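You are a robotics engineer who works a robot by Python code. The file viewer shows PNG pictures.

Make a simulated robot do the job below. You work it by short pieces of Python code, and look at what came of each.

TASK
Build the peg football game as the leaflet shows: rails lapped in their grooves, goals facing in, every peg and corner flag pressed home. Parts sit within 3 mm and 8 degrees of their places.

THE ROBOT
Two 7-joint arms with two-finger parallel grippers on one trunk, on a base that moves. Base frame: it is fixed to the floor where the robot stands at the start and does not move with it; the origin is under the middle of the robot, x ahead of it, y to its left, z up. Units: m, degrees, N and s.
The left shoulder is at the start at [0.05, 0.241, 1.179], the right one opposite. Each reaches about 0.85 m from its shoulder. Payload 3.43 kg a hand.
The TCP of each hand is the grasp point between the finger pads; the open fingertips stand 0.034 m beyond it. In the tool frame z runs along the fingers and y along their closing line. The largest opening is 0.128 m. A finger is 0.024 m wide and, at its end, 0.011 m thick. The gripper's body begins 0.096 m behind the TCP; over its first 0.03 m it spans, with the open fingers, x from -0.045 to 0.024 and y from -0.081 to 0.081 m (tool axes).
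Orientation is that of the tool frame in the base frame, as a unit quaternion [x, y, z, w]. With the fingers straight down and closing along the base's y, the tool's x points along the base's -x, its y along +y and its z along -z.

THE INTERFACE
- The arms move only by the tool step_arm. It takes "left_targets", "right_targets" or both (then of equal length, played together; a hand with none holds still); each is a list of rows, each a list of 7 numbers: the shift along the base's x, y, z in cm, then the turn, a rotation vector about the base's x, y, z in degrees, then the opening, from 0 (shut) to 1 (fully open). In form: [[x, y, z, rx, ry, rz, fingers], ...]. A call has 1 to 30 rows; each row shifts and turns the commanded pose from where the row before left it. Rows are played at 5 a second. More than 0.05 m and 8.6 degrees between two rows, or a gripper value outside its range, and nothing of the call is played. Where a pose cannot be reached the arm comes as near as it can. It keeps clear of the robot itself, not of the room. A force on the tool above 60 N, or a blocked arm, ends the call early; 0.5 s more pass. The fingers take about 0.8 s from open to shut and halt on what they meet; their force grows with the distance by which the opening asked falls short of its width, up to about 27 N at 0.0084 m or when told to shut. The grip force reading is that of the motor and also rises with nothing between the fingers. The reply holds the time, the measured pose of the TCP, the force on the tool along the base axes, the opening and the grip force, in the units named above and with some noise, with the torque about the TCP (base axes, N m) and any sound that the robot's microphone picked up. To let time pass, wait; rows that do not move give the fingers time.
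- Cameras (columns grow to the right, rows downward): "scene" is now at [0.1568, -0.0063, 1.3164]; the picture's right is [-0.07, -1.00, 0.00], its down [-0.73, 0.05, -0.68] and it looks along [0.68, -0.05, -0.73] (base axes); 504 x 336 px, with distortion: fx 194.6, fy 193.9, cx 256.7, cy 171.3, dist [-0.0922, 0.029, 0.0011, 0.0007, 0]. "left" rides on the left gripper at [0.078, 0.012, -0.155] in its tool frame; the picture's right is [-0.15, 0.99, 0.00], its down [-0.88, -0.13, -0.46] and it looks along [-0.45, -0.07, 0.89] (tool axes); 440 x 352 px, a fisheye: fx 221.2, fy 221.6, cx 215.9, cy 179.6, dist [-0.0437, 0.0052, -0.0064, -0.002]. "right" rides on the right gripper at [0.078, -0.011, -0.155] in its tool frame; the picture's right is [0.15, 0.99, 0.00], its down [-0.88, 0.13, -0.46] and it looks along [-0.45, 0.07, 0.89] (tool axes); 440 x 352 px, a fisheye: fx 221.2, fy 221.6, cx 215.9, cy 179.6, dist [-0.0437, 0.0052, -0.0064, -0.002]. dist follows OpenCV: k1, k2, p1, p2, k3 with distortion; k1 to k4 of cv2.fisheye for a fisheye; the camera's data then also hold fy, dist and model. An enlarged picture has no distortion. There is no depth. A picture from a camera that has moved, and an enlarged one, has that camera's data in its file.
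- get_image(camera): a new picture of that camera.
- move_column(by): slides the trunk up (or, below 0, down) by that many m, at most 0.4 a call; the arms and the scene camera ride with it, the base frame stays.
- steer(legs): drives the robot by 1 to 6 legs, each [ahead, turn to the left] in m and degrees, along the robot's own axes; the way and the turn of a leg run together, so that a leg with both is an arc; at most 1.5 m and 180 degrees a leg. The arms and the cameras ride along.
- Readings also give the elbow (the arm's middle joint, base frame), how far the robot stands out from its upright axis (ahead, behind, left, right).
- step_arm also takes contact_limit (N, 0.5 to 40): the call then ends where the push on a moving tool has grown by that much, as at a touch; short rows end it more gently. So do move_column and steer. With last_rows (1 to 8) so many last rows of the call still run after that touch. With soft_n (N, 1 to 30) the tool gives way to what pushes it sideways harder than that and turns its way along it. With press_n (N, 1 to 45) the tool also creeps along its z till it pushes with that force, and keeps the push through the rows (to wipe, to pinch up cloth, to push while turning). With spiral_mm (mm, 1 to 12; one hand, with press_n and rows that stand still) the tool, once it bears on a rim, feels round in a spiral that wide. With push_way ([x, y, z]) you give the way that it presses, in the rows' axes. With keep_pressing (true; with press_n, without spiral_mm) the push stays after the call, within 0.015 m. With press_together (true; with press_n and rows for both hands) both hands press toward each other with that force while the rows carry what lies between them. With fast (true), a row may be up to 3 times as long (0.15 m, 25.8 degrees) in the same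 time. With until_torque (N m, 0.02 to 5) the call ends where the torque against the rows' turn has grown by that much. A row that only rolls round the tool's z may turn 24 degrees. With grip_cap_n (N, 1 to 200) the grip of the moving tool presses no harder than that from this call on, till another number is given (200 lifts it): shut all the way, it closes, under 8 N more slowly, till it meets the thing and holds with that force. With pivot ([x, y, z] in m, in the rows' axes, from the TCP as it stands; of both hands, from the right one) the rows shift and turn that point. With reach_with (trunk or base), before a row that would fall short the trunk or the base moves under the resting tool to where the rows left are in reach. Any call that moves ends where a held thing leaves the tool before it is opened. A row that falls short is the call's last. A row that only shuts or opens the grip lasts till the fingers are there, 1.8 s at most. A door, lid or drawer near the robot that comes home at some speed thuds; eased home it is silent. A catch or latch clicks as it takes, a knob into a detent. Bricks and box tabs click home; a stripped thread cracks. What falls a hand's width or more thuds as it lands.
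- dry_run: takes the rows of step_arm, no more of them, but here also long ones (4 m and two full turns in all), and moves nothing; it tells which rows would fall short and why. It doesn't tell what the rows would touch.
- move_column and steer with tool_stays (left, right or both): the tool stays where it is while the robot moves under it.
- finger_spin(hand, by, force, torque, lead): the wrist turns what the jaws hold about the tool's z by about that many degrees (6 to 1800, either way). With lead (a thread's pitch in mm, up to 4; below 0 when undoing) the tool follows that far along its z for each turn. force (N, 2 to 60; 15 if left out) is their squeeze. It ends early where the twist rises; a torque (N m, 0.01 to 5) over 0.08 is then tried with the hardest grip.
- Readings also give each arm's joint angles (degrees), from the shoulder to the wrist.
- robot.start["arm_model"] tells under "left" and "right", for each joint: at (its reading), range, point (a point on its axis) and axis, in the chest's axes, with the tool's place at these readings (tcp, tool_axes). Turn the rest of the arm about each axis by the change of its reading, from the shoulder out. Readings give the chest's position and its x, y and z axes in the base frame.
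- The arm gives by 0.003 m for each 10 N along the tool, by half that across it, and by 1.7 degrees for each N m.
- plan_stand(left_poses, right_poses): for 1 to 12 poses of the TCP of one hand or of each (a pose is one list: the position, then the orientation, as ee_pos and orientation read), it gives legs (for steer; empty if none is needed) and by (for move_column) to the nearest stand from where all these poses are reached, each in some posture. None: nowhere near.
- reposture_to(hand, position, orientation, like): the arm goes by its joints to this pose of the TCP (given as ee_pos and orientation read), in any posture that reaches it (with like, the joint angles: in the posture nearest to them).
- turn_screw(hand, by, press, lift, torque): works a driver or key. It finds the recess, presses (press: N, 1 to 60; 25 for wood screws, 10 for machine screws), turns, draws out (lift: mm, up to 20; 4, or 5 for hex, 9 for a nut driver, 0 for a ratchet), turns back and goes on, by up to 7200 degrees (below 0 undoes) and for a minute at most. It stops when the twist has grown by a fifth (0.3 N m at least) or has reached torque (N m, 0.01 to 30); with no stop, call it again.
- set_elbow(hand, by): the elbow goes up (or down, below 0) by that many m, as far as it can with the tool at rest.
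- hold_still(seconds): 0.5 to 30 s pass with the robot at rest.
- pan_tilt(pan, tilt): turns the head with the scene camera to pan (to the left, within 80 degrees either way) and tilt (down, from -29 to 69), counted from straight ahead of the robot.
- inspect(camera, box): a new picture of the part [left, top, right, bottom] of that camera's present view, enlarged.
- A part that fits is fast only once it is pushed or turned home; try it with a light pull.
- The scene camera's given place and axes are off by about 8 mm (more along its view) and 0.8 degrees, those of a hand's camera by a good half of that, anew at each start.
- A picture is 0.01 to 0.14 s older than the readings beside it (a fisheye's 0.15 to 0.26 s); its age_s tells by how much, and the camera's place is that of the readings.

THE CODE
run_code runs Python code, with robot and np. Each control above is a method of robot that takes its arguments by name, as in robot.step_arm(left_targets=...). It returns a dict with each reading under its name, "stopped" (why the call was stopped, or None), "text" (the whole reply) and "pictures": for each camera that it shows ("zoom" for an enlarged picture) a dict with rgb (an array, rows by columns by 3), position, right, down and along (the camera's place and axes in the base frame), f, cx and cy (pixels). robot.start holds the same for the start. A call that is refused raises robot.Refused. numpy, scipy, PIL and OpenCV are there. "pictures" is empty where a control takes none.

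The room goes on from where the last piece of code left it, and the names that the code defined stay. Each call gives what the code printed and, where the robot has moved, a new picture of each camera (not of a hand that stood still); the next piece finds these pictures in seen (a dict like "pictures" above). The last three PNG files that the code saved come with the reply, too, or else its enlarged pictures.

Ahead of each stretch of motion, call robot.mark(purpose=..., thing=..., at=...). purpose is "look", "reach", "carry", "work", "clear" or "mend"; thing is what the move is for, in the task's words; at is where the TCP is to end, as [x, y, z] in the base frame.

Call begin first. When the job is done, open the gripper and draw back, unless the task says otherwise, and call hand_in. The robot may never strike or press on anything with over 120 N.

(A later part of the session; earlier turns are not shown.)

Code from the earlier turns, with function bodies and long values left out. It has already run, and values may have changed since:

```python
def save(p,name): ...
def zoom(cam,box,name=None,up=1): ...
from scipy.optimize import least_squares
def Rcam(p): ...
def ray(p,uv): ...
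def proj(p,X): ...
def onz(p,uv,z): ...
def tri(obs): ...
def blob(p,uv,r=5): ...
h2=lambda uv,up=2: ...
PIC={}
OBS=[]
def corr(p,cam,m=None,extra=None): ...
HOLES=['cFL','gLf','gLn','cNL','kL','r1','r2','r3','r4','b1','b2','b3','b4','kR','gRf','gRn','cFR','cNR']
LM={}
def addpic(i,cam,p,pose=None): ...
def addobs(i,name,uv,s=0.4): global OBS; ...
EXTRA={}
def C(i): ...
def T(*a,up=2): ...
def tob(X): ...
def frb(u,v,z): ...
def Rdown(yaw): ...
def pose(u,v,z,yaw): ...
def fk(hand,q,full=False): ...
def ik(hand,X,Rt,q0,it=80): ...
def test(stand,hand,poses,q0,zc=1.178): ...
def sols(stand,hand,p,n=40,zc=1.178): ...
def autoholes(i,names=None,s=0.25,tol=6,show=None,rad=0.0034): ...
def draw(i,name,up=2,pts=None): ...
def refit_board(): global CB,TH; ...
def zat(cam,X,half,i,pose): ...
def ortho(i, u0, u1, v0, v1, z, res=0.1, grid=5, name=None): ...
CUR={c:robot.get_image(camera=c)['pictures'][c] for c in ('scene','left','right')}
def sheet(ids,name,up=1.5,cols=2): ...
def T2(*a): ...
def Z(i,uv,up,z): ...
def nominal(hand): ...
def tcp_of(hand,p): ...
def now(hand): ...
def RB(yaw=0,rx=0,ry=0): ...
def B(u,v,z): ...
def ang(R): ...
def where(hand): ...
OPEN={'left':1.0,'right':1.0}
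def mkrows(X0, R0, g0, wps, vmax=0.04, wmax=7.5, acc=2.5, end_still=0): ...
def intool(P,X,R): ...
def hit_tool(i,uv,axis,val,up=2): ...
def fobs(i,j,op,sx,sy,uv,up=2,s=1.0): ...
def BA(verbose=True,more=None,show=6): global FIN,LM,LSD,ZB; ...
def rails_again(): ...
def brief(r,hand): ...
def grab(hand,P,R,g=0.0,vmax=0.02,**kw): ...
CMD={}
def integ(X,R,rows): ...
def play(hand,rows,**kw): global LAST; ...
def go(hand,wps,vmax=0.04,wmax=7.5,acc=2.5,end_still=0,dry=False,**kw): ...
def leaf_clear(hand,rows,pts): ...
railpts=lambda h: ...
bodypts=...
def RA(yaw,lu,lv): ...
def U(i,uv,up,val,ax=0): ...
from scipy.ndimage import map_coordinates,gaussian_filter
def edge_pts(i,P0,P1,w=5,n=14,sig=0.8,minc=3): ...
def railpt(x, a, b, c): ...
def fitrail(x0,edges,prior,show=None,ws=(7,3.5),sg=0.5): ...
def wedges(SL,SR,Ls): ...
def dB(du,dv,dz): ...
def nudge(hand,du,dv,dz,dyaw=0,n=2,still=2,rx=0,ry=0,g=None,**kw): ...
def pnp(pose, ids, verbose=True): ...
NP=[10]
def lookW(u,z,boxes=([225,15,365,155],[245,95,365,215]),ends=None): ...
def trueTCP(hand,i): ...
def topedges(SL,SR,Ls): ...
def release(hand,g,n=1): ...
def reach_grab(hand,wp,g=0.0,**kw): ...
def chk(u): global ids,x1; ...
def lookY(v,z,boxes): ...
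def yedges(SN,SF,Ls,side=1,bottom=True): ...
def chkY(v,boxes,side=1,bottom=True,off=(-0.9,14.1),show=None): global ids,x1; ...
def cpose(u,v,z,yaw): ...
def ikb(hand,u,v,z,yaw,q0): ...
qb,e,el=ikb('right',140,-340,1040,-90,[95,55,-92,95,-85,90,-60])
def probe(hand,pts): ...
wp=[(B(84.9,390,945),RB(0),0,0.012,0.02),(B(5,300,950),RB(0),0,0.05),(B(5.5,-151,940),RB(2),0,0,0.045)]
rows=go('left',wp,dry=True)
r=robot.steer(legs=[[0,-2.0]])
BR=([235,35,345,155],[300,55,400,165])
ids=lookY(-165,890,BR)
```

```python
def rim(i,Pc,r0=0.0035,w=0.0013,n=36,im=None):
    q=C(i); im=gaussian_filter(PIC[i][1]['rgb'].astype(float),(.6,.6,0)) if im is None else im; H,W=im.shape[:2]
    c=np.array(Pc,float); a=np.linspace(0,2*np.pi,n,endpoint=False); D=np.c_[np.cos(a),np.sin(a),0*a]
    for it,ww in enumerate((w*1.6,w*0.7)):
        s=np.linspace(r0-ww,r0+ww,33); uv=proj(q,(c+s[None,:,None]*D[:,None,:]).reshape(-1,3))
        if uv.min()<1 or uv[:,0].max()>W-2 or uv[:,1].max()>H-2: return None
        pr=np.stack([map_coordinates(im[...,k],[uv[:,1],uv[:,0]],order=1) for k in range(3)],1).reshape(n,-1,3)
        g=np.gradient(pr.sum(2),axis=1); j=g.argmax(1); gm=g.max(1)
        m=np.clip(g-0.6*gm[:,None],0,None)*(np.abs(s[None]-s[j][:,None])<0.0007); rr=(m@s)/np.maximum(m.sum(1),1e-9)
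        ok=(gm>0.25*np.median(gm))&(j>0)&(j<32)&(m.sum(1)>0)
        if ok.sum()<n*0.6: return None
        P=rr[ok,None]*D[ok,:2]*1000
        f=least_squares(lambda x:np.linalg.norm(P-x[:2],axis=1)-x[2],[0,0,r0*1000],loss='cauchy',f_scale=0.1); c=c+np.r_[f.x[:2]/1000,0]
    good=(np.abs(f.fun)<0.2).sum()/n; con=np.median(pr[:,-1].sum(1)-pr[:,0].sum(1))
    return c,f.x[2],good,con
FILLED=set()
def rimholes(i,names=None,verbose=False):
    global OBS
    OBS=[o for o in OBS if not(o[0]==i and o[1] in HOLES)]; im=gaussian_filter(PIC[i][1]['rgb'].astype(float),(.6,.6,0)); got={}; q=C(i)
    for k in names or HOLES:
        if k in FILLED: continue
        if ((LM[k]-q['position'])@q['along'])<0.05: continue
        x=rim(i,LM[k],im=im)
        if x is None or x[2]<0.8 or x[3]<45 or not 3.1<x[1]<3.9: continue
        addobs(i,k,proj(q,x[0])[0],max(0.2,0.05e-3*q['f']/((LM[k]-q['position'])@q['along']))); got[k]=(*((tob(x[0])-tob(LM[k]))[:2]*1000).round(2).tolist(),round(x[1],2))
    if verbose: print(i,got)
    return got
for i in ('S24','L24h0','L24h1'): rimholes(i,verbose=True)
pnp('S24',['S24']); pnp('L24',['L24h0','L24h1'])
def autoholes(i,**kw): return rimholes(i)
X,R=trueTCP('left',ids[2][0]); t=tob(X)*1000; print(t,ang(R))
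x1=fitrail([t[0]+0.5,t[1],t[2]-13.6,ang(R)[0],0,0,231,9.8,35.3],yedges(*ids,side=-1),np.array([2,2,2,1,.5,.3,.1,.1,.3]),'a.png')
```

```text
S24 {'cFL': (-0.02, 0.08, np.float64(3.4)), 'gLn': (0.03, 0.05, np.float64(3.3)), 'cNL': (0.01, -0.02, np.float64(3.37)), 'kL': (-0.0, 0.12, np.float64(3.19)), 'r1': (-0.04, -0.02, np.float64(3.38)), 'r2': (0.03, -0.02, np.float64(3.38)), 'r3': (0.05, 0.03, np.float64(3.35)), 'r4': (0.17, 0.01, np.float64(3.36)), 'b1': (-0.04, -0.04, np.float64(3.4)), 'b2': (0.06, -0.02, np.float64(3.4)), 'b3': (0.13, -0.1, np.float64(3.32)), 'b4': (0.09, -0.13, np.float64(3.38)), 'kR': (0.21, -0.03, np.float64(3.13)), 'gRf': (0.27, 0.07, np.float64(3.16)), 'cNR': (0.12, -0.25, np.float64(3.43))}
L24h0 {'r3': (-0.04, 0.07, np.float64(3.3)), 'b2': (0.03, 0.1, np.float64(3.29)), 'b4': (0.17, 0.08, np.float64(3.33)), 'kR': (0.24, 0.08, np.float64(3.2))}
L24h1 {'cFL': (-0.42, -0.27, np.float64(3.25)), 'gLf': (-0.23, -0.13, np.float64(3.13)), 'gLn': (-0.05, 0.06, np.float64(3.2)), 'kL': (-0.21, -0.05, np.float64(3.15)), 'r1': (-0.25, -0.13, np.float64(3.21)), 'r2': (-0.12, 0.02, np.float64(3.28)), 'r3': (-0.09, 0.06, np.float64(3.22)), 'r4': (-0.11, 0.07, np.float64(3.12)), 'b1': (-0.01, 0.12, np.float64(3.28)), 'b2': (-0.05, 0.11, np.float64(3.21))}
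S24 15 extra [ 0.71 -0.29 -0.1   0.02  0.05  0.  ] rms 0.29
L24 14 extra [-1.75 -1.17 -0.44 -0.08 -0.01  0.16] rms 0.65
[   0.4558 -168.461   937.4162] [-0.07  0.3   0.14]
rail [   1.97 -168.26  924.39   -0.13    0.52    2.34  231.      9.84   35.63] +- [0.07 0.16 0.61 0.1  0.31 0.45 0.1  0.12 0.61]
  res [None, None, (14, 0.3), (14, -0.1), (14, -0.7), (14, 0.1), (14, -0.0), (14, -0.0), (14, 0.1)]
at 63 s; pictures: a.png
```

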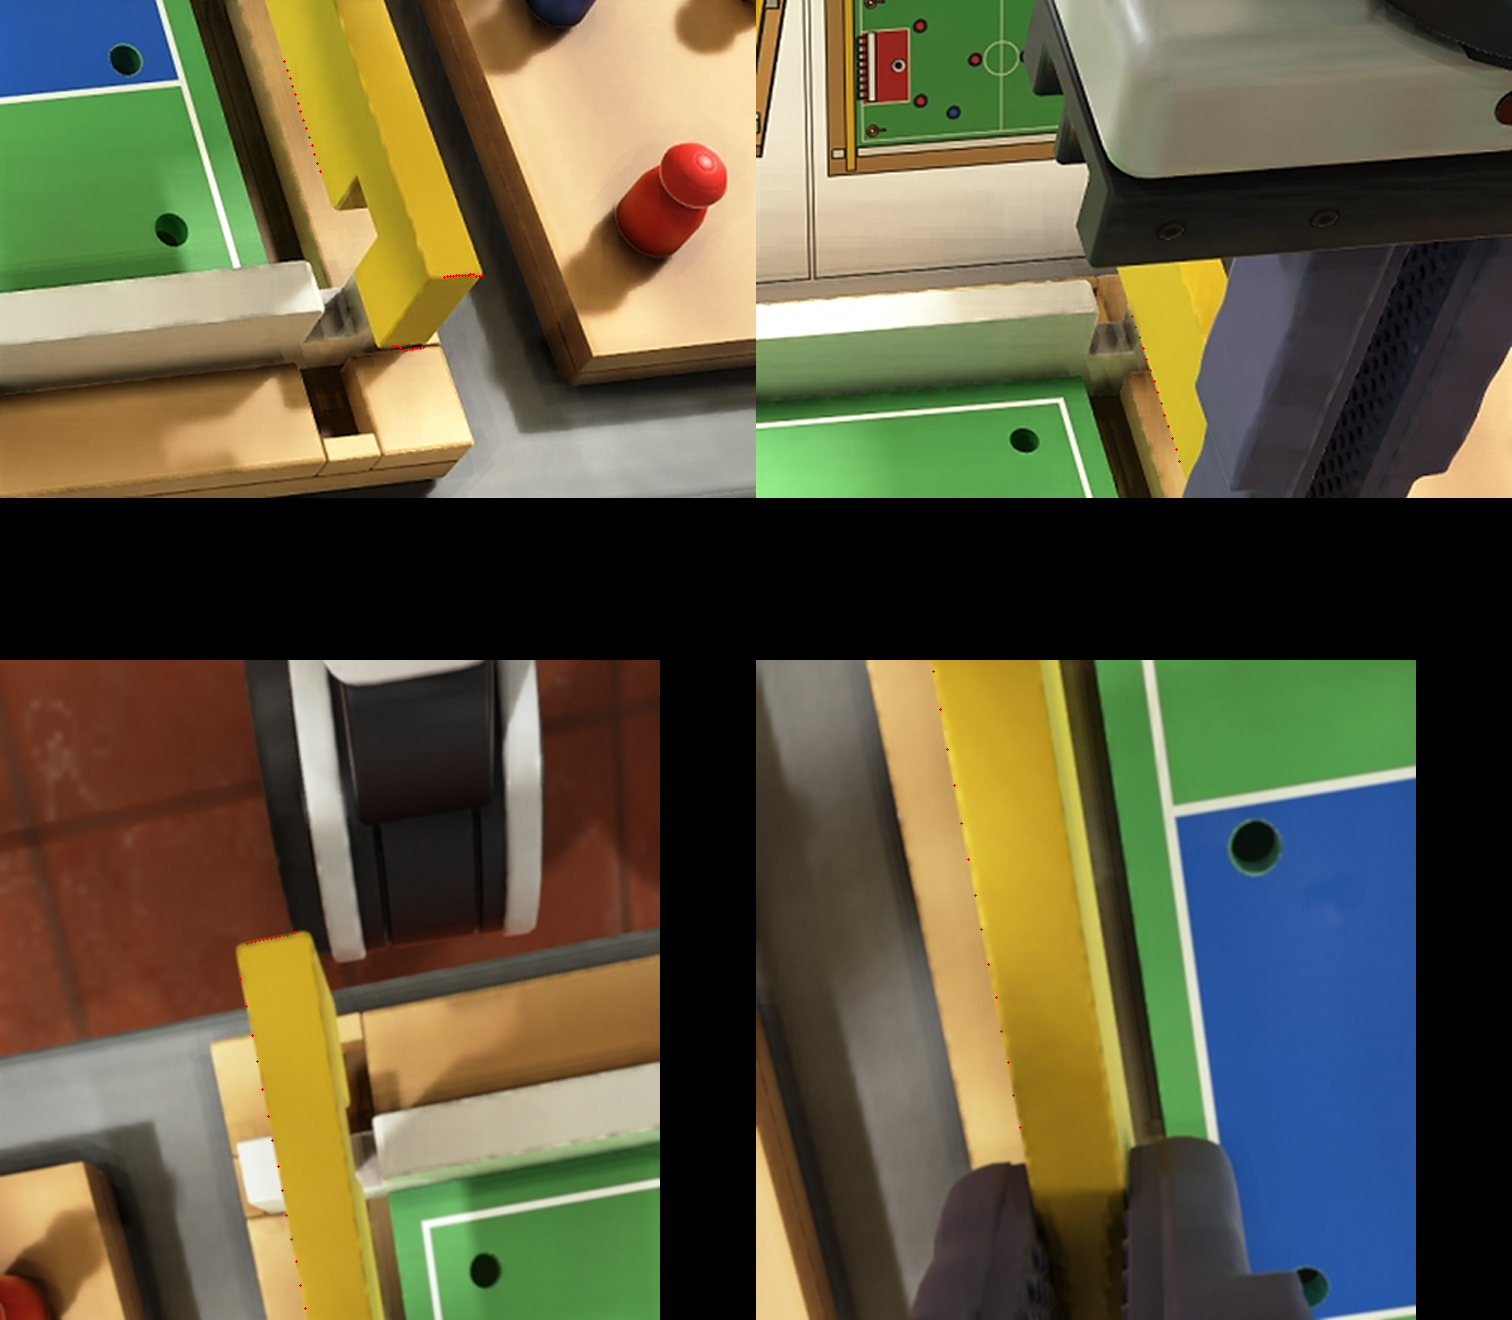

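```python
POSE_S=np.array([1,1,1,.12,.12,.12])
pnp('S24',['S24']); pnp('L24',['L24h0','L24h1']); X,R=trueTCP('left',ids[2][0]); t=tob(X)*1000; print(t,ang(R))
x1=fitrail([t[0]+0.5,-166.9,t[2]-13.6,ang(R)[0],0,0,231,9.8,35.3],yedges(*ids,side=-1),np.array([2,2,2,1,.5,.3,.1,.1,.3]),ws=(10,4))
r=nudge('left',-1.5,1.8,-12,0,n=2,still=2)
BR=([225,45,335,165],[300,55,400,165])
chkY(-165,BR,side=-1,off=(1,13.6),show='a.png')
```

```text
S24 15 extra [ 0.53 -0.19 -0.16  0.03  0.07 -0.  ] rms 0.28
L24 14 extra [-1.8  -1.59 -0.57 -0.16 -0.    0.18] rms 0.44
[   0.2425 -168.472   937.4473] [-0.09  0.39  0.14]
rail [   1.93 -168.18  925.33   -0.12    0.23    3.02  231.      9.77   35.42] +- [0.07 0.14 0.48 0.09 0.24 0.35 0.1  0.12 0.34]
  res [None, (14, 2.7), (14, -0.1), (14, 0.2), (14, -1.0), (14, -0.1), (14, 0.1), (14, -0.1), (14, 0.2)]
left t 63.4 [  -0.19 -164.21  926.12] [0.11 0.33 0.14] F [-0.6, 0.5, -1.0] T [0.02, 0.01, 0.01] open 0.0088 grip 26.9 q [90, -16, -92, 69, -90, 88, -93] | stop: None []
  meas-cmd [-0.43  0.87  0.64] [0.04 0.12 0.06]
S25 9 extra [ 0.44 -0.33 -0.18  0.02  0.07 -0.01] rms 0.25
L25 1 extra [-1.8  -0.18  0.24  0.01 -0.09 -0.02] rms 0.08
[  -0.5594 -166.2328  925.8159] [0.09 0.31 0.06]
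rail [   0.3  -166.32  911.08    0.02    0.03    0.27  231.      9.8    35.36] +- [0.07 0.11 0.35 0.07 0.19 0.25 0.1  0.1  0.28]
  res [(14, -0.3), (14, 0.5), (14, -0.0), (14, 0.1), (14, -0.1), (14, 0.0), (14, 0.2), (14, -0.2), (13, 0.2)]
at 63 s; pictures: scene, left, a.png
```

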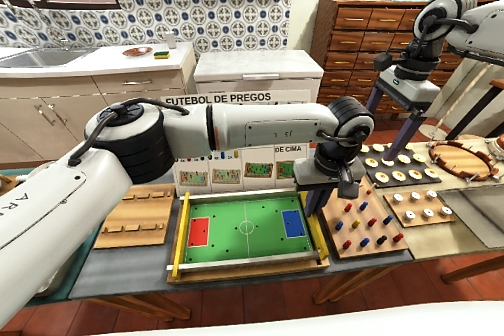

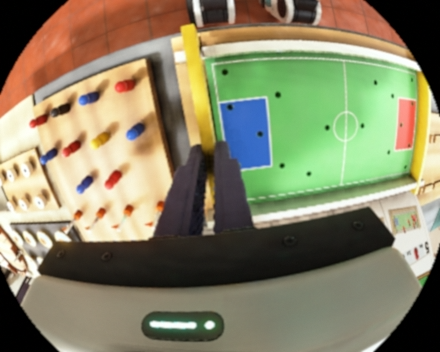

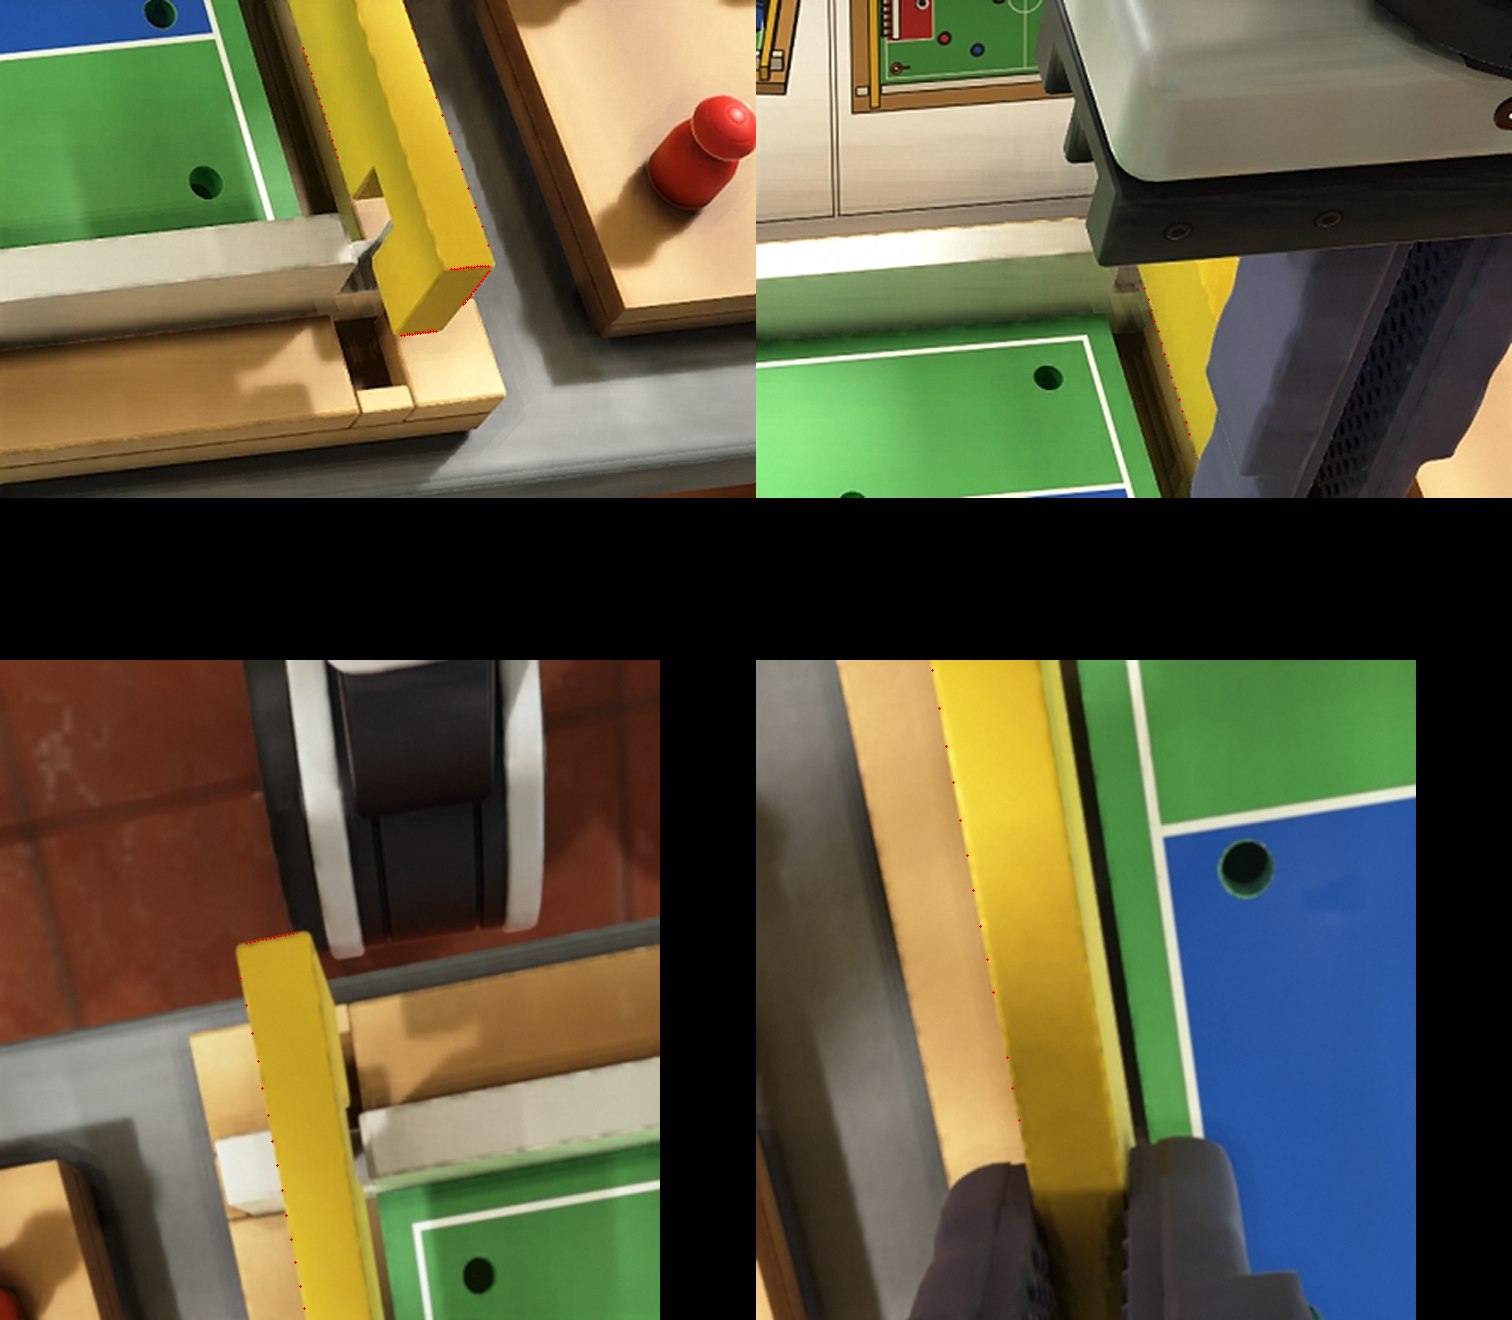

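```python
def blobholes(i,tolmm=5.0):
    global OBS
    q=C(i); p=PIC[i][1]; H,W=p['rgb'].shape[:2]; g=p['rgb'].astype(float).max(2); n=0
    for k in HOLES:
        if k in FILLED: continue
        dep=(LM[k]-q['position'])@q['along']
        if dep<0.05: continue
        uv=proj(q,LM[k])[0]; pm=q['f']/dep/1000; r=int(3.4*pm*1.4+2)
        if not(r+2<uv[0]<W-r-2 and r+2<uv[1]<H-r-2): continue
        with np.errstate(all='ignore'):
            try: c=blob(p,blob(p,uv,r+3),r)
            except Exception: continue
        if not np.all(np.isfinite(c)) or np.linalg.norm(c-uv)>tolmm*pm: continue
        x=rim(i,onz(q,c,ZB)[0])
        if x is None or x[2]<0.8 or x[3]<45 or not 3.0<x[1]<3.9: continue
        addobs(i,k,proj(q,x[0])[0],max(0.2,0.06*pm)); n+=1
    return n
def locate(pose,ids,verbose=True):
    global OBS
    EXTRA.pop(pose,None); OBS=[o for o in OBS if not(o[0] in ids and o[1] in HOLES)]
    if sum(blobholes(i) for i in ids)==0: print('no holes in',pose); return
    pnp(pose,ids,False)
    for i in ids: rimholes(i)
    pnp(pose,ids,verbose)
locate('S25',['S25']); locate('L25',['L25h0','L25h1','L25r','L25s'])
X,R=trueTCP('left',ids[2][0]); t=tob(X)*1000; print(t,ang(R))
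x1=fitrail([t[0]+0.9,t[1],t[2]-14.7,ang(R)[0],0,0,231,9.8,35.3],yedges(*ids,side=-1),np.array([2,2,2,1,.5,.3,.1,.1,.3]))
def lookY(v,z,boxes):
    NP[0]+=1; k=NP[0]; S,L='S%d'%k,'L%d'%k
    CUR['scene']=robot.get_image(camera='scene')['pictures']['scene']
    addpic(S,'scene',zoom('scene',[168,185,338,285]),S); locate(S,[S])
    hs=[]
    for j,b in enumerate(boxes): addpic(L+'h%d'%j,'left',zoom('left',b),L); hs.append(L+'h%d'%j)
    zat('scene',B(-95,v,z),30,S+'N',S); zat('scene',B(95,v,z),30,S+'F',S)
    addpic(L+'r','left',zoom('left',[160,0,240,80]),L); addpic(L+'s','left',zoom('left',[170,85,250,165]),L)
    locate(L,hs+[L+'r',L+'s'])
    return S+'N',S+'F',[L+'r',L+'s']
```

```text
S25 10 extra [ 0.42 -0.36 -0.22  0.02  0.08 -0.  ] rms 0.25
L25 17 extra [-1.69 -0.67  0.58 -0.08 -0.11  0.02] rms 0.98
[  -0.5912 -166.1726  925.4009] [0.05 0.39 0.05]
rail [   0.34 -166.2   910.92    0.04    0.01   -0.05  231.      9.78   35.41] +- [0.07 0.11 0.36 0.07 0.2  0.21 0.1  0.09 0.3 ]
  res [(14, 0.3), (14, 0.2), (14, -0.1), (14, 0.0), (14, -0.2), (14, 0.1), (14, -0.1), (14, 0.1), (13, 0.0)]
at 63 s; pictures: none, as the robot has not moved
```

```python
rows=[[*map(float,dB(-0.3,0.9,-0.5)*100),0,0,0,0]]+[[0,0,-0.4,0,0,0,0]]*4+[[0]*7]*1
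r=play('left',rows,contact_limit=5)
chkY(-165,BR,side=-1,off=(0.9,14.5))
```

```text
left t 64.8 [  -0.27 -162.52  910.64] [0.04 0.26 0.06] F [-0.4, 0.5, 0.0] T [-0.04, 0.02, -0.05] open 0.0088 grip 27.1 q [88, -16, -94, 69, -91, 86, -93] | stop: None []
  meas-cmd [-0.21  1.66  1.66] [-0.03  0.05 -0.02]
S26 10 extra [ 0.39 -0.36 -0.24  0.02  0.08 -0.01] rms 0.25
L26 14 extra [-1.52  0.   -1.1  -0.1   0.02  0.03] rms 1.01
[  -0.7124 -163.9323  911.7411] [0.02 0.36 0.08]
rail [   0.11 -164.04  896.45   -0.03    0.08    0.61  231.      9.79   35.31] +- [0.07 0.13 0.37 0.08 0.2  0.28 0.1  0.1  0.28]
  res [(14, -0.8), (14, 0.6), (14, 0.0), (14, 0.1), (14, -0.1), (14, -0.0), (12, 0.6), (14, -0.3), (14, 0.5)]
at 65 s; pictures: scene, left, 331_zoom.png, 332_zoom.png, 333_zoom.png
```

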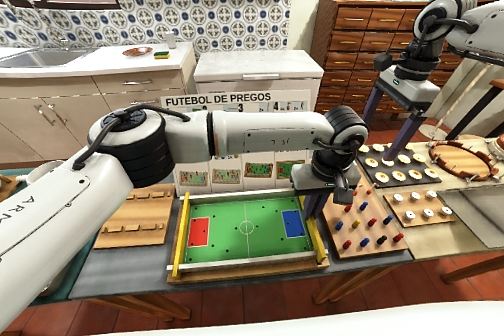

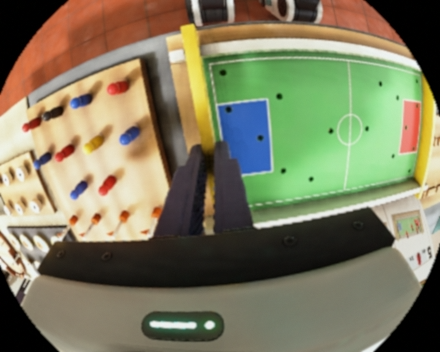

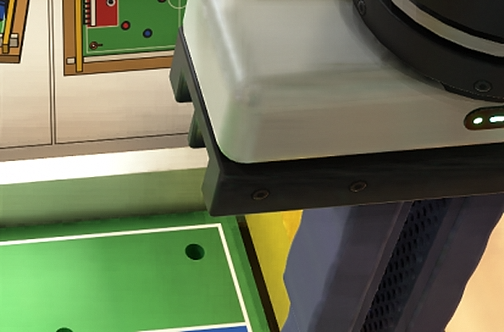

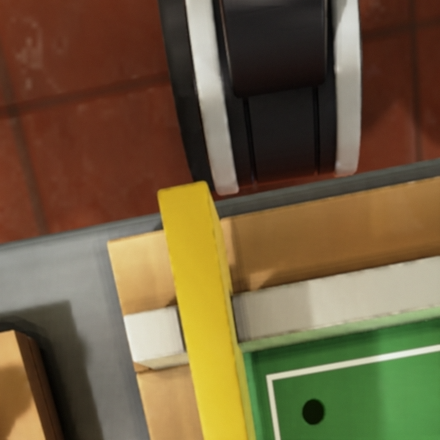

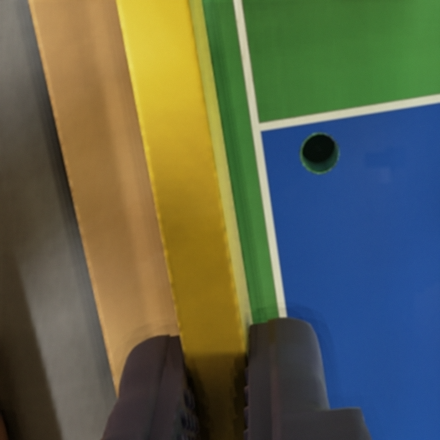

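```python
rows=[[*map(float,dB(-0.1,-1.2,-0.5)*100),0,0,0,0],[0,0,-0.05,0,0,0,0]]+[[0,0,-0.3,0,0,0,0]]*6+[[0,0,-0.2,0,0,0,0]]*5
r=play('left',rows,contact_limit=6)
chkY(-165,BR,side=-1,bottom=False,off=(0.9,14.5)); sheet(ids[:2],'a.png')
```

```text
left t 67.2 [   0.17 -163.89  894.48] [0.14 0.37 0.15] F [-2.5, 0.7, 0.6] T [0.02, 0.01, 0.02] open 0.0088 grip 27.2 q [87, -17, -95, 68, -92, 85, -93] | stop: stopped in row 9 (left hand): the force on the tool changed by as much as was asked; the commanded pose now lies on the row's line, as far along as the tool got ["stopped in row 9 (left hand): the force on the tool changed by as much as was asked; the commanded pose now lies on the row's line, as far along as the tool got"]
  (command re-read)
S27 11 extra [ 0.46 -0.3  -0.21  0.02  0.06 -0.01] rms 0.23
L27 14 extra [-1.64 -1.05  0.98 -0.04 -0.09  0.11] rms 0.96
[  -0.4773 -165.6975  893.1806] [-0.    0.41  0.11]
rail [   0.62 -165.56  880.1     0.15   -0.71   -0.03  231.      9.8    35.3 ] +- [0.07 0.15 0.81 0.1  0.43 0.29 0.1  0.1  0.3 ]
  res [(14, 0.4), (14, -0.0), (14, -0.1), (14, -0.1), (14, 0.1), (14, -0.1)]
at 67 s; pictures: scene, left, a.png
```

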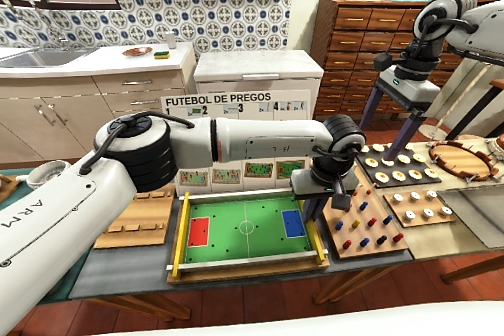

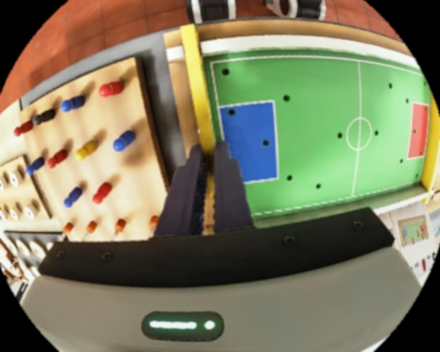

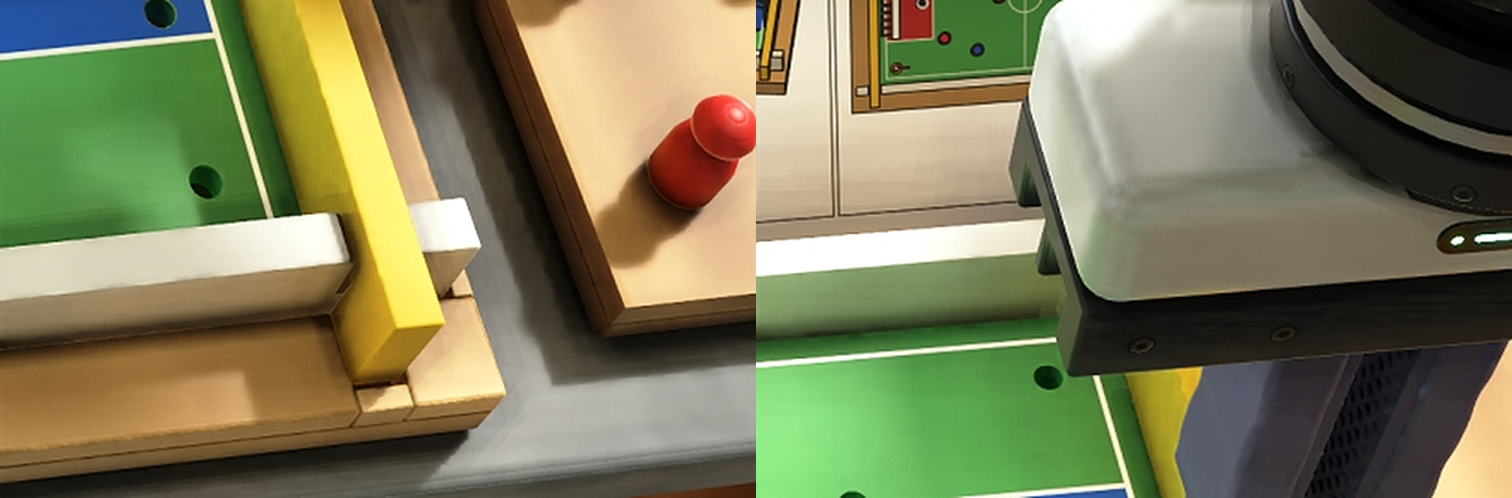

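```python
robot.mark(purpose='mend',thing='second yellow end rail, off the end stop into its groove',at=list(B(-1,-165.3,887)))
rows=[[*map(float,dB(-1.3,0.2,2.0)*100),0,0,-0.1,0],[0,0,0,0,0,0,0]]+[[0,0,-0.2,0,0,0,0]]*7
r=play('left',rows,contact_limit=7)
chkY(-165,BR,side=-1,bottom=False,off=(0.9,14.0)); sheet(ids[:2],'a.png')
```

```text
left t 69.8 [  -0.92 -165.52  886.07] [-0.02  0.08  0.17] F [0.4, 0.9, -0.1] T [0.0, -0.04, 0.01] open 0.0088 grip 26.9 q [86, -17, -96, 68, -92, 84, -93] | stop: stopped in row 9 (left hand): the force on the tool changed by as much as was asked; the commanded pose now lies on the row's line, as far along as the tool got ["stopped in row 9 (left hand): the force on the tool changed by as much as was asked; the commanded pose now lies on the row's line, as far along as the tool got"]
  (command re-read)
S28 13 extra [ 0.38 -0.36 -0.21  0.02  0.07 -0.01] rms 0.3
L28 12 extra [-0.59 -1.2   0.54 -0.06  0.04  0.01] rms 0.87
[  -1.6223 -165.8833  885.1287] [-0.01  0.15  0.2 ]
rail [  -0.46 -165.71  872.45   -0.05   -0.02   -0.03  231.      9.8    35.3 ] +- [0.07 0.13 0.63 0.08 0.33 0.29 0.1  0.1  0.3 ]
  res [(14, 0.2), (14, -0.0), (14, -0.0), (14, 0.0), (14, 0.1), (14, -0.0)]
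at 70 s; pictures: scene, left, a.png
```

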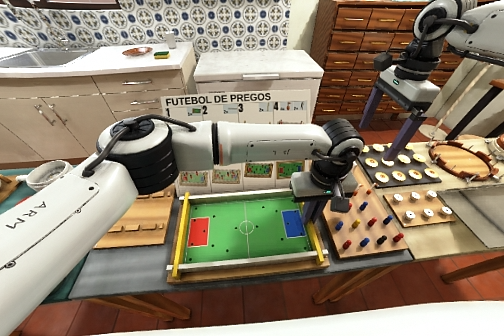

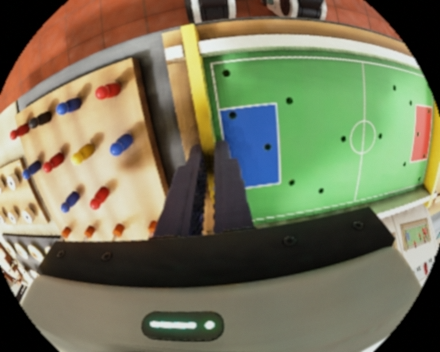

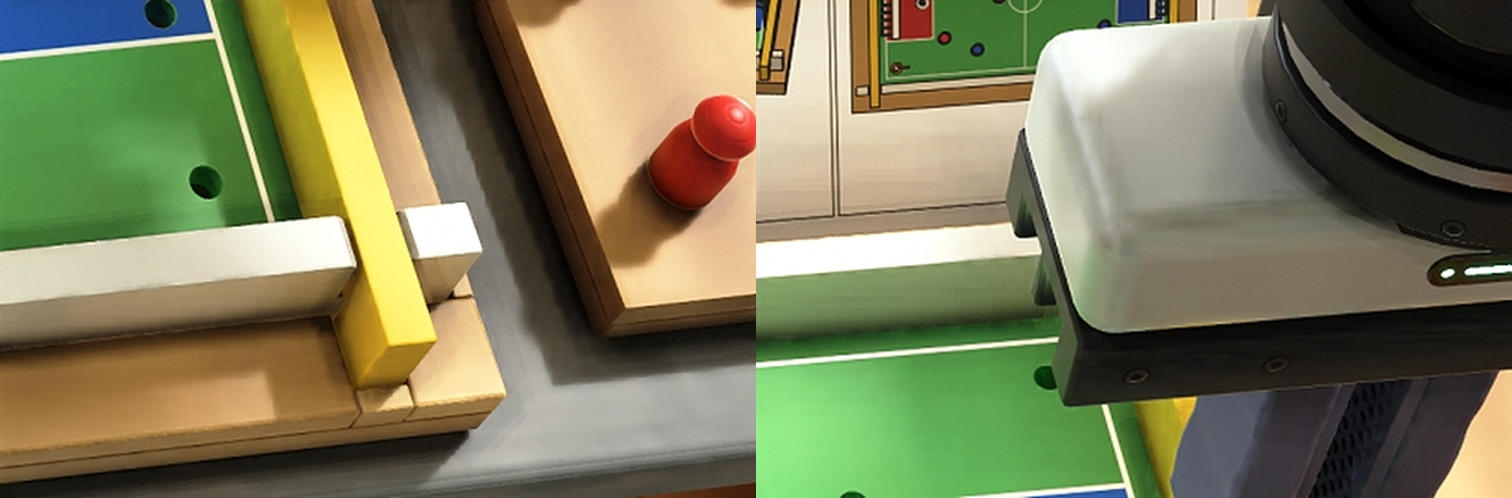

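```python
robot.mark(purpose='clear',thing='second yellow end rail',at=list(B(20,360,1030)))
r=play('left',release('left',0.25))
CMD['left']=(B(-1.2,-165.7,885.6),RB(0))
wp=[(B(-1.2,-165.2,950),RB(0),0.25,0.03,0.03),(B(20,360,1030),RB(0),0.25,0,0.045)]
r=go('left',wp,end_still=1)
CUR['scene']=robot.get_image(camera='scene')['pictures']['scene']; now('right')
addpic('S29','scene',zoom('scene',[162,185,332,285],'b.png',2),'S29'); locate('S29',['S29']); NP[0]=29
for n,(u,v) in dict(FL=(95,165),FR=(95,-165),NL=(-95,165),NR=(-95,-165)).items(): zat('scene',B(u,v,860),28,'S29'+n,'S29')
sheet(['S29FL','S29FR','S29NL','S29NR'],'a.png')
print(probe('right',[(0,-200,960,-90),(72,144,960,-90),(72,144,895,-90)])[:150])
```

```text
left t 70.3 [  -1.18 -166.15  887.07] [-0.04  0.01  0.21] F [1.0, -0.4, -0.6] T [-0.01, -0.03, 0.05] open 0.0317 grip 0.1 q [86, -17, -96, 68, -92, 85, -93] | stop: None []
  meas-cmd [-0.27 -0.63  1.  ] [-0.02 -0.07  0.04]
left t 74.0 [  19.3   358.3  1031.15] [-0.07  0.34  0.07] F [0.8, 0.1, 0.4] T [-0.04, -0.02, 0.03] open 0.0317 grip 0.1 q [95, 74, -79, 113, -83, 103, -138] | stop: None []
  meas-cmd [-0.7  -1.7   1.15] [-0.07  0.34  0.07]
S29 10 extra [ 0.62 -0.39 -0.18  0.01  0.05 -0.01] rms 0.33
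every row is in reach
at 74 s; pictures: scene, left, b.png, a.png
```

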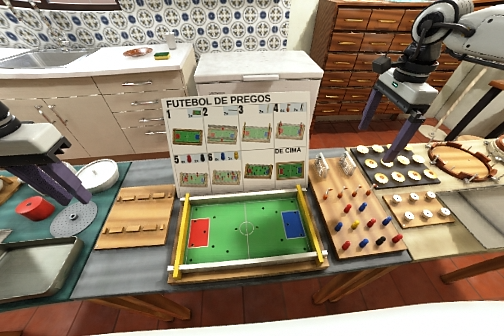

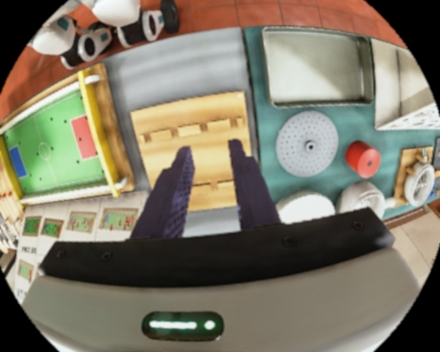

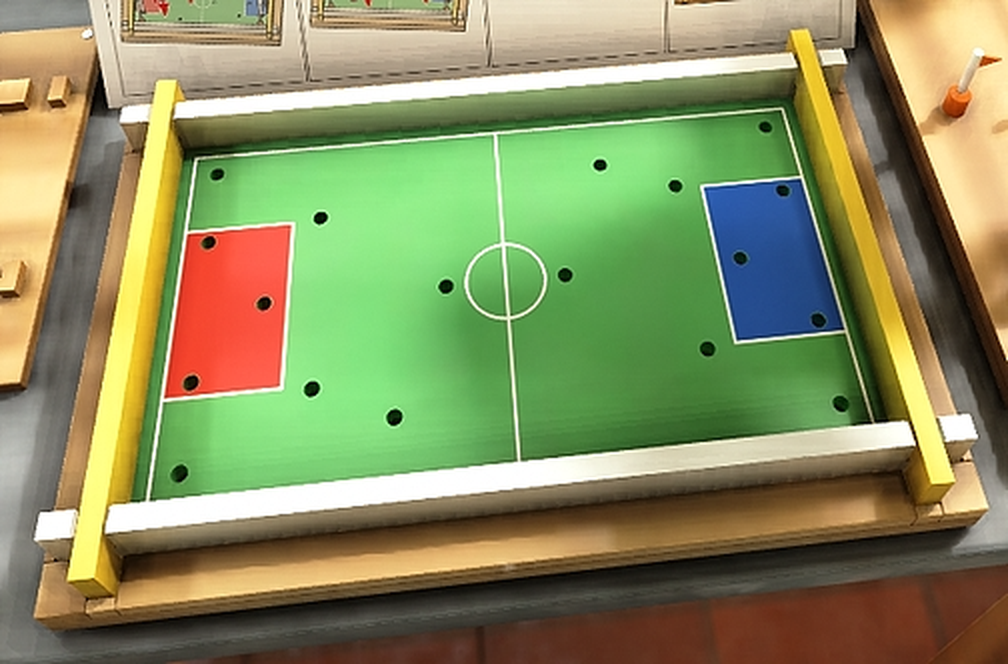

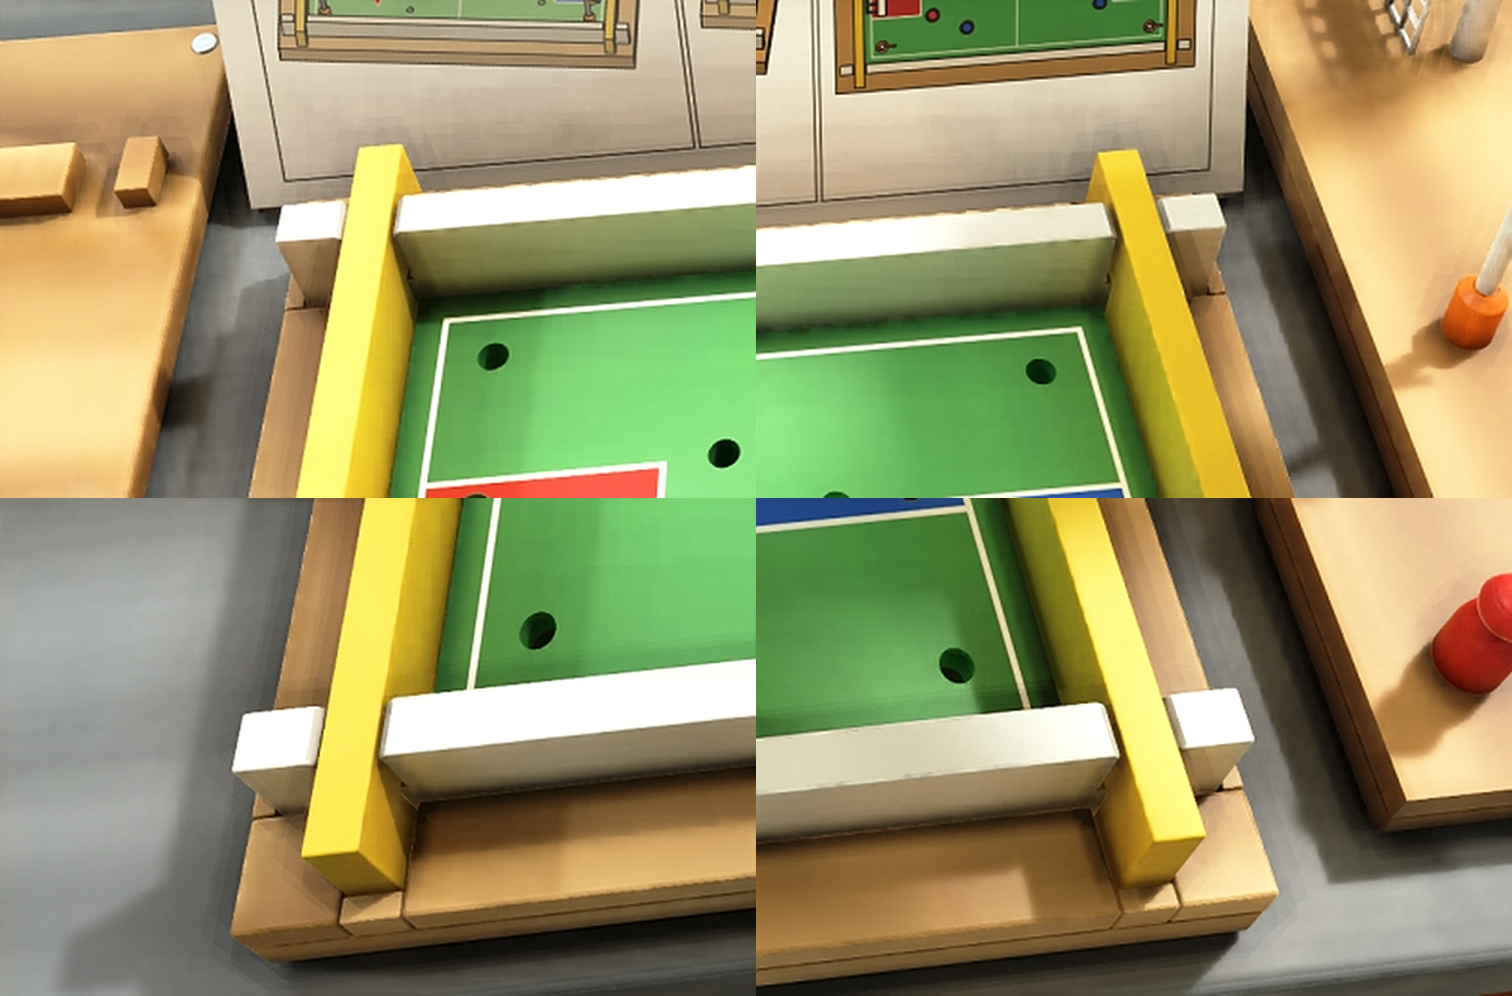

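```python
import time; t0=time.time()
keep=['S0','L0','R0','S1','L1','R1','L2','L2b','L3','L4','L4b','L11h0','L11h1','L13h0','L13h1','L20h0','L20h1','L21h0','L25h0','L25h1','L25s','L28h0','L28h1','R23h','S29']
OBS=[o for o in OBS if o[0] in keep]
for i in keep:
    if i not in ('S0','R0','R1','L0'):
        old=[o for o in OBS if o[0]==i]
        if len(rimholes(i))<min(4,len(old)): OBS=[o for o in OBS if o[0]!=i]+old
BA(show=30); refit_board(); print(time.time()-t0)
for k in HOLES: print(k,(tob(LM[k])*1000).round(2)[:2],end='; ')
addpic('R29g','right',zoom('right',[225,55,315,145],'a.png',2),'R29')
addpic('R29f','right',zoom('right',[140,35,250,145],'b.png',2),'R29')
addpic('R29p','right',zoom('right',[75,35,185,145],'c.png',2),'R29')
```

```text
scene [ -0.53   1.28 -21.19  -0.43   0.13  -0.01] +- [1.12 1.06 0.79 0.1  0.09 0.05]
left [ 4.42  6.76  3.14 -0.21 -0.08  0.28] +- [0.23 0.59 0.96 0.05 0.05 0.06]
right [-1.31 -0.6  -0.53 -0.07 -0.19  0.36] +- [0.41 0.69 0.95 0.11 0.09 0.08]
S0 16 rms 0.09 worst gLf 0.18 [ 0.27 -0.42 -0.97  0.1   0.15 -0.03]
L0 15 rms 0.06 worst b3 0.09 [ 0.29 -0.03 -0.37 -0.05  0.03 -0.05]
R0 7 rms 0.07 worst b1 0.09 [ 0.18 -0.13  0.21  0.02  0.02  0.03]
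R1 13 rms 0.16 worst gRn 0.35 [ 1.99  0.56  0.88 -0.06  0.04 -0.04]
S1 15 rms 0.07 worst cNL 0.10 [ 0.59 -0.83 -0.5   0.07  0.12 -0.04]
L1 17 rms 0.06 worst cNR 0.12 [-0.12  0.15  0.11 -0.01 -0.01 -0.07]
L2 13 rms 0.10 worst cNR 0.25 [-1.16  0.58 -0.22  0.11 -0.07  0.01]
L2b 16 rms 0.10 worst gRn 0.22 [-1.16  0.58 -0.22  0.11 -0.07  0.01]
L3 4 rms 0.04 worst gLn 0.06 [-0.19 -0.25  0.65 -0.01  0.03  0.04]
L4 8 rms 0.05 worst cNR 0.10 [-0.43  1.13 -1.03 -0.02  0.03  0.03]
L4b 5 rms 0.07 worst b2 0.11 [-0.43  1.13 -1.03 -0.02  0.03  0.03]
L11h0 7 rms 0.04 worst b2 0.06 [ 0.97  0.13  0.62 -0.06  0.06  0.06]
L11h1 5 rms 0.05 worst b2 0.11 [ 0.97  0.13  0.62 -0.06  0.06  0.06]
L13h0 9 rms 0.07 worst b2 0.13 [ 0.62 -0.27  0.66  0.02 -0.03 -0.03]
L13h1 3 rms 0.09 worst b2 0.11 [ 0.62 -0.27  0.66  0.02 -0.03 -0.03]
L20h0 6 rms 0.04 worst gLn 0.06 [ 0.72 -1.03  1.12  0.03  0.03 -0.03]
L20h1 5 rms 0.08 worst b1 0.13 [ 0.72 -1.03  1.12  0.03  0.03 -0.03]
L21h0 5 rms 0.03 worst gLn 0.04 [ 0.44  0.08  0.41 -0.    0.02  0.02]
L25h0 5 rms 0.11 worst cNR 0.19 [-1.6   0.04 -0.17 -0.03 -0.14 -0.  ]
L25h1 10 rms 0.08 worst b2 0.16 [-1.6   0.04 -0.17 -0.03 -0.14 -0.  ]
L25s 1 rms 0.46 worst gRn 0.46 [-1.6   0.04 -0.17 -0.03 -0.14 -0.  ]
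L28h0 5 rms 0.09 worst cNR 0.12 [-0.48 -0.41 -0.09  0.    0.02 -0.01]
L28h1 5 rms 0.07 worst b2 0.11 [-0.48 -0.41 -0.09  0.    0.02 -0.01]
R23h 11 rms 0.07 worst b3 0.10 [ 0.39  0.24  0.83 -0.01  0.04  0.  ]
S29 10 rms 0.07 worst b1 0.14 [ 0.92 -0.96 -0.38  0.06  0.1  -0.02]
ZB 0.848481284697607 sd [0.4527 0.3423 1.0965] FIN [12.    3.6  34.06 -1.03] [0.15 0.22 0.69 0.5 ] finger res [1.  4.3 0.4 2.  1.3 1.7 2.3 1.2 2.2 0.5 1.  2.4 1.8 1.6 2.5 0.3]
CB [ 0.6491 -0.1685] TH 6.321125063856675 ZB 0.848481284697607
9.670042514801025
cFL [ 72.17 141.36]; gLf [ 34.09 141.33]; gLn [-34.09 141.3 ]; cNL [-72.21 141.3 ]; kL [ -0.01 112.24]; r1 [42.06 88.18]; r2 [-42.12  88.18]; r3 [-0.03 28.08]; r4 [ 58.11 -52.09]; b1 [-58.15  52.1 ]; b2 [ -0.01 -28.04]; b3 [ 42.1  -88.18]; b4 [-42.09 -88.17]; kR [   0.03 -112.25]; gRf [  34.11 -141.32]; gRn [ -34.06 -141.31]; cFR [  72.13 -141.33]; cNR [ -72.17 -141.32];
at 74 s; pictures: a.png, b.png, c.png
```

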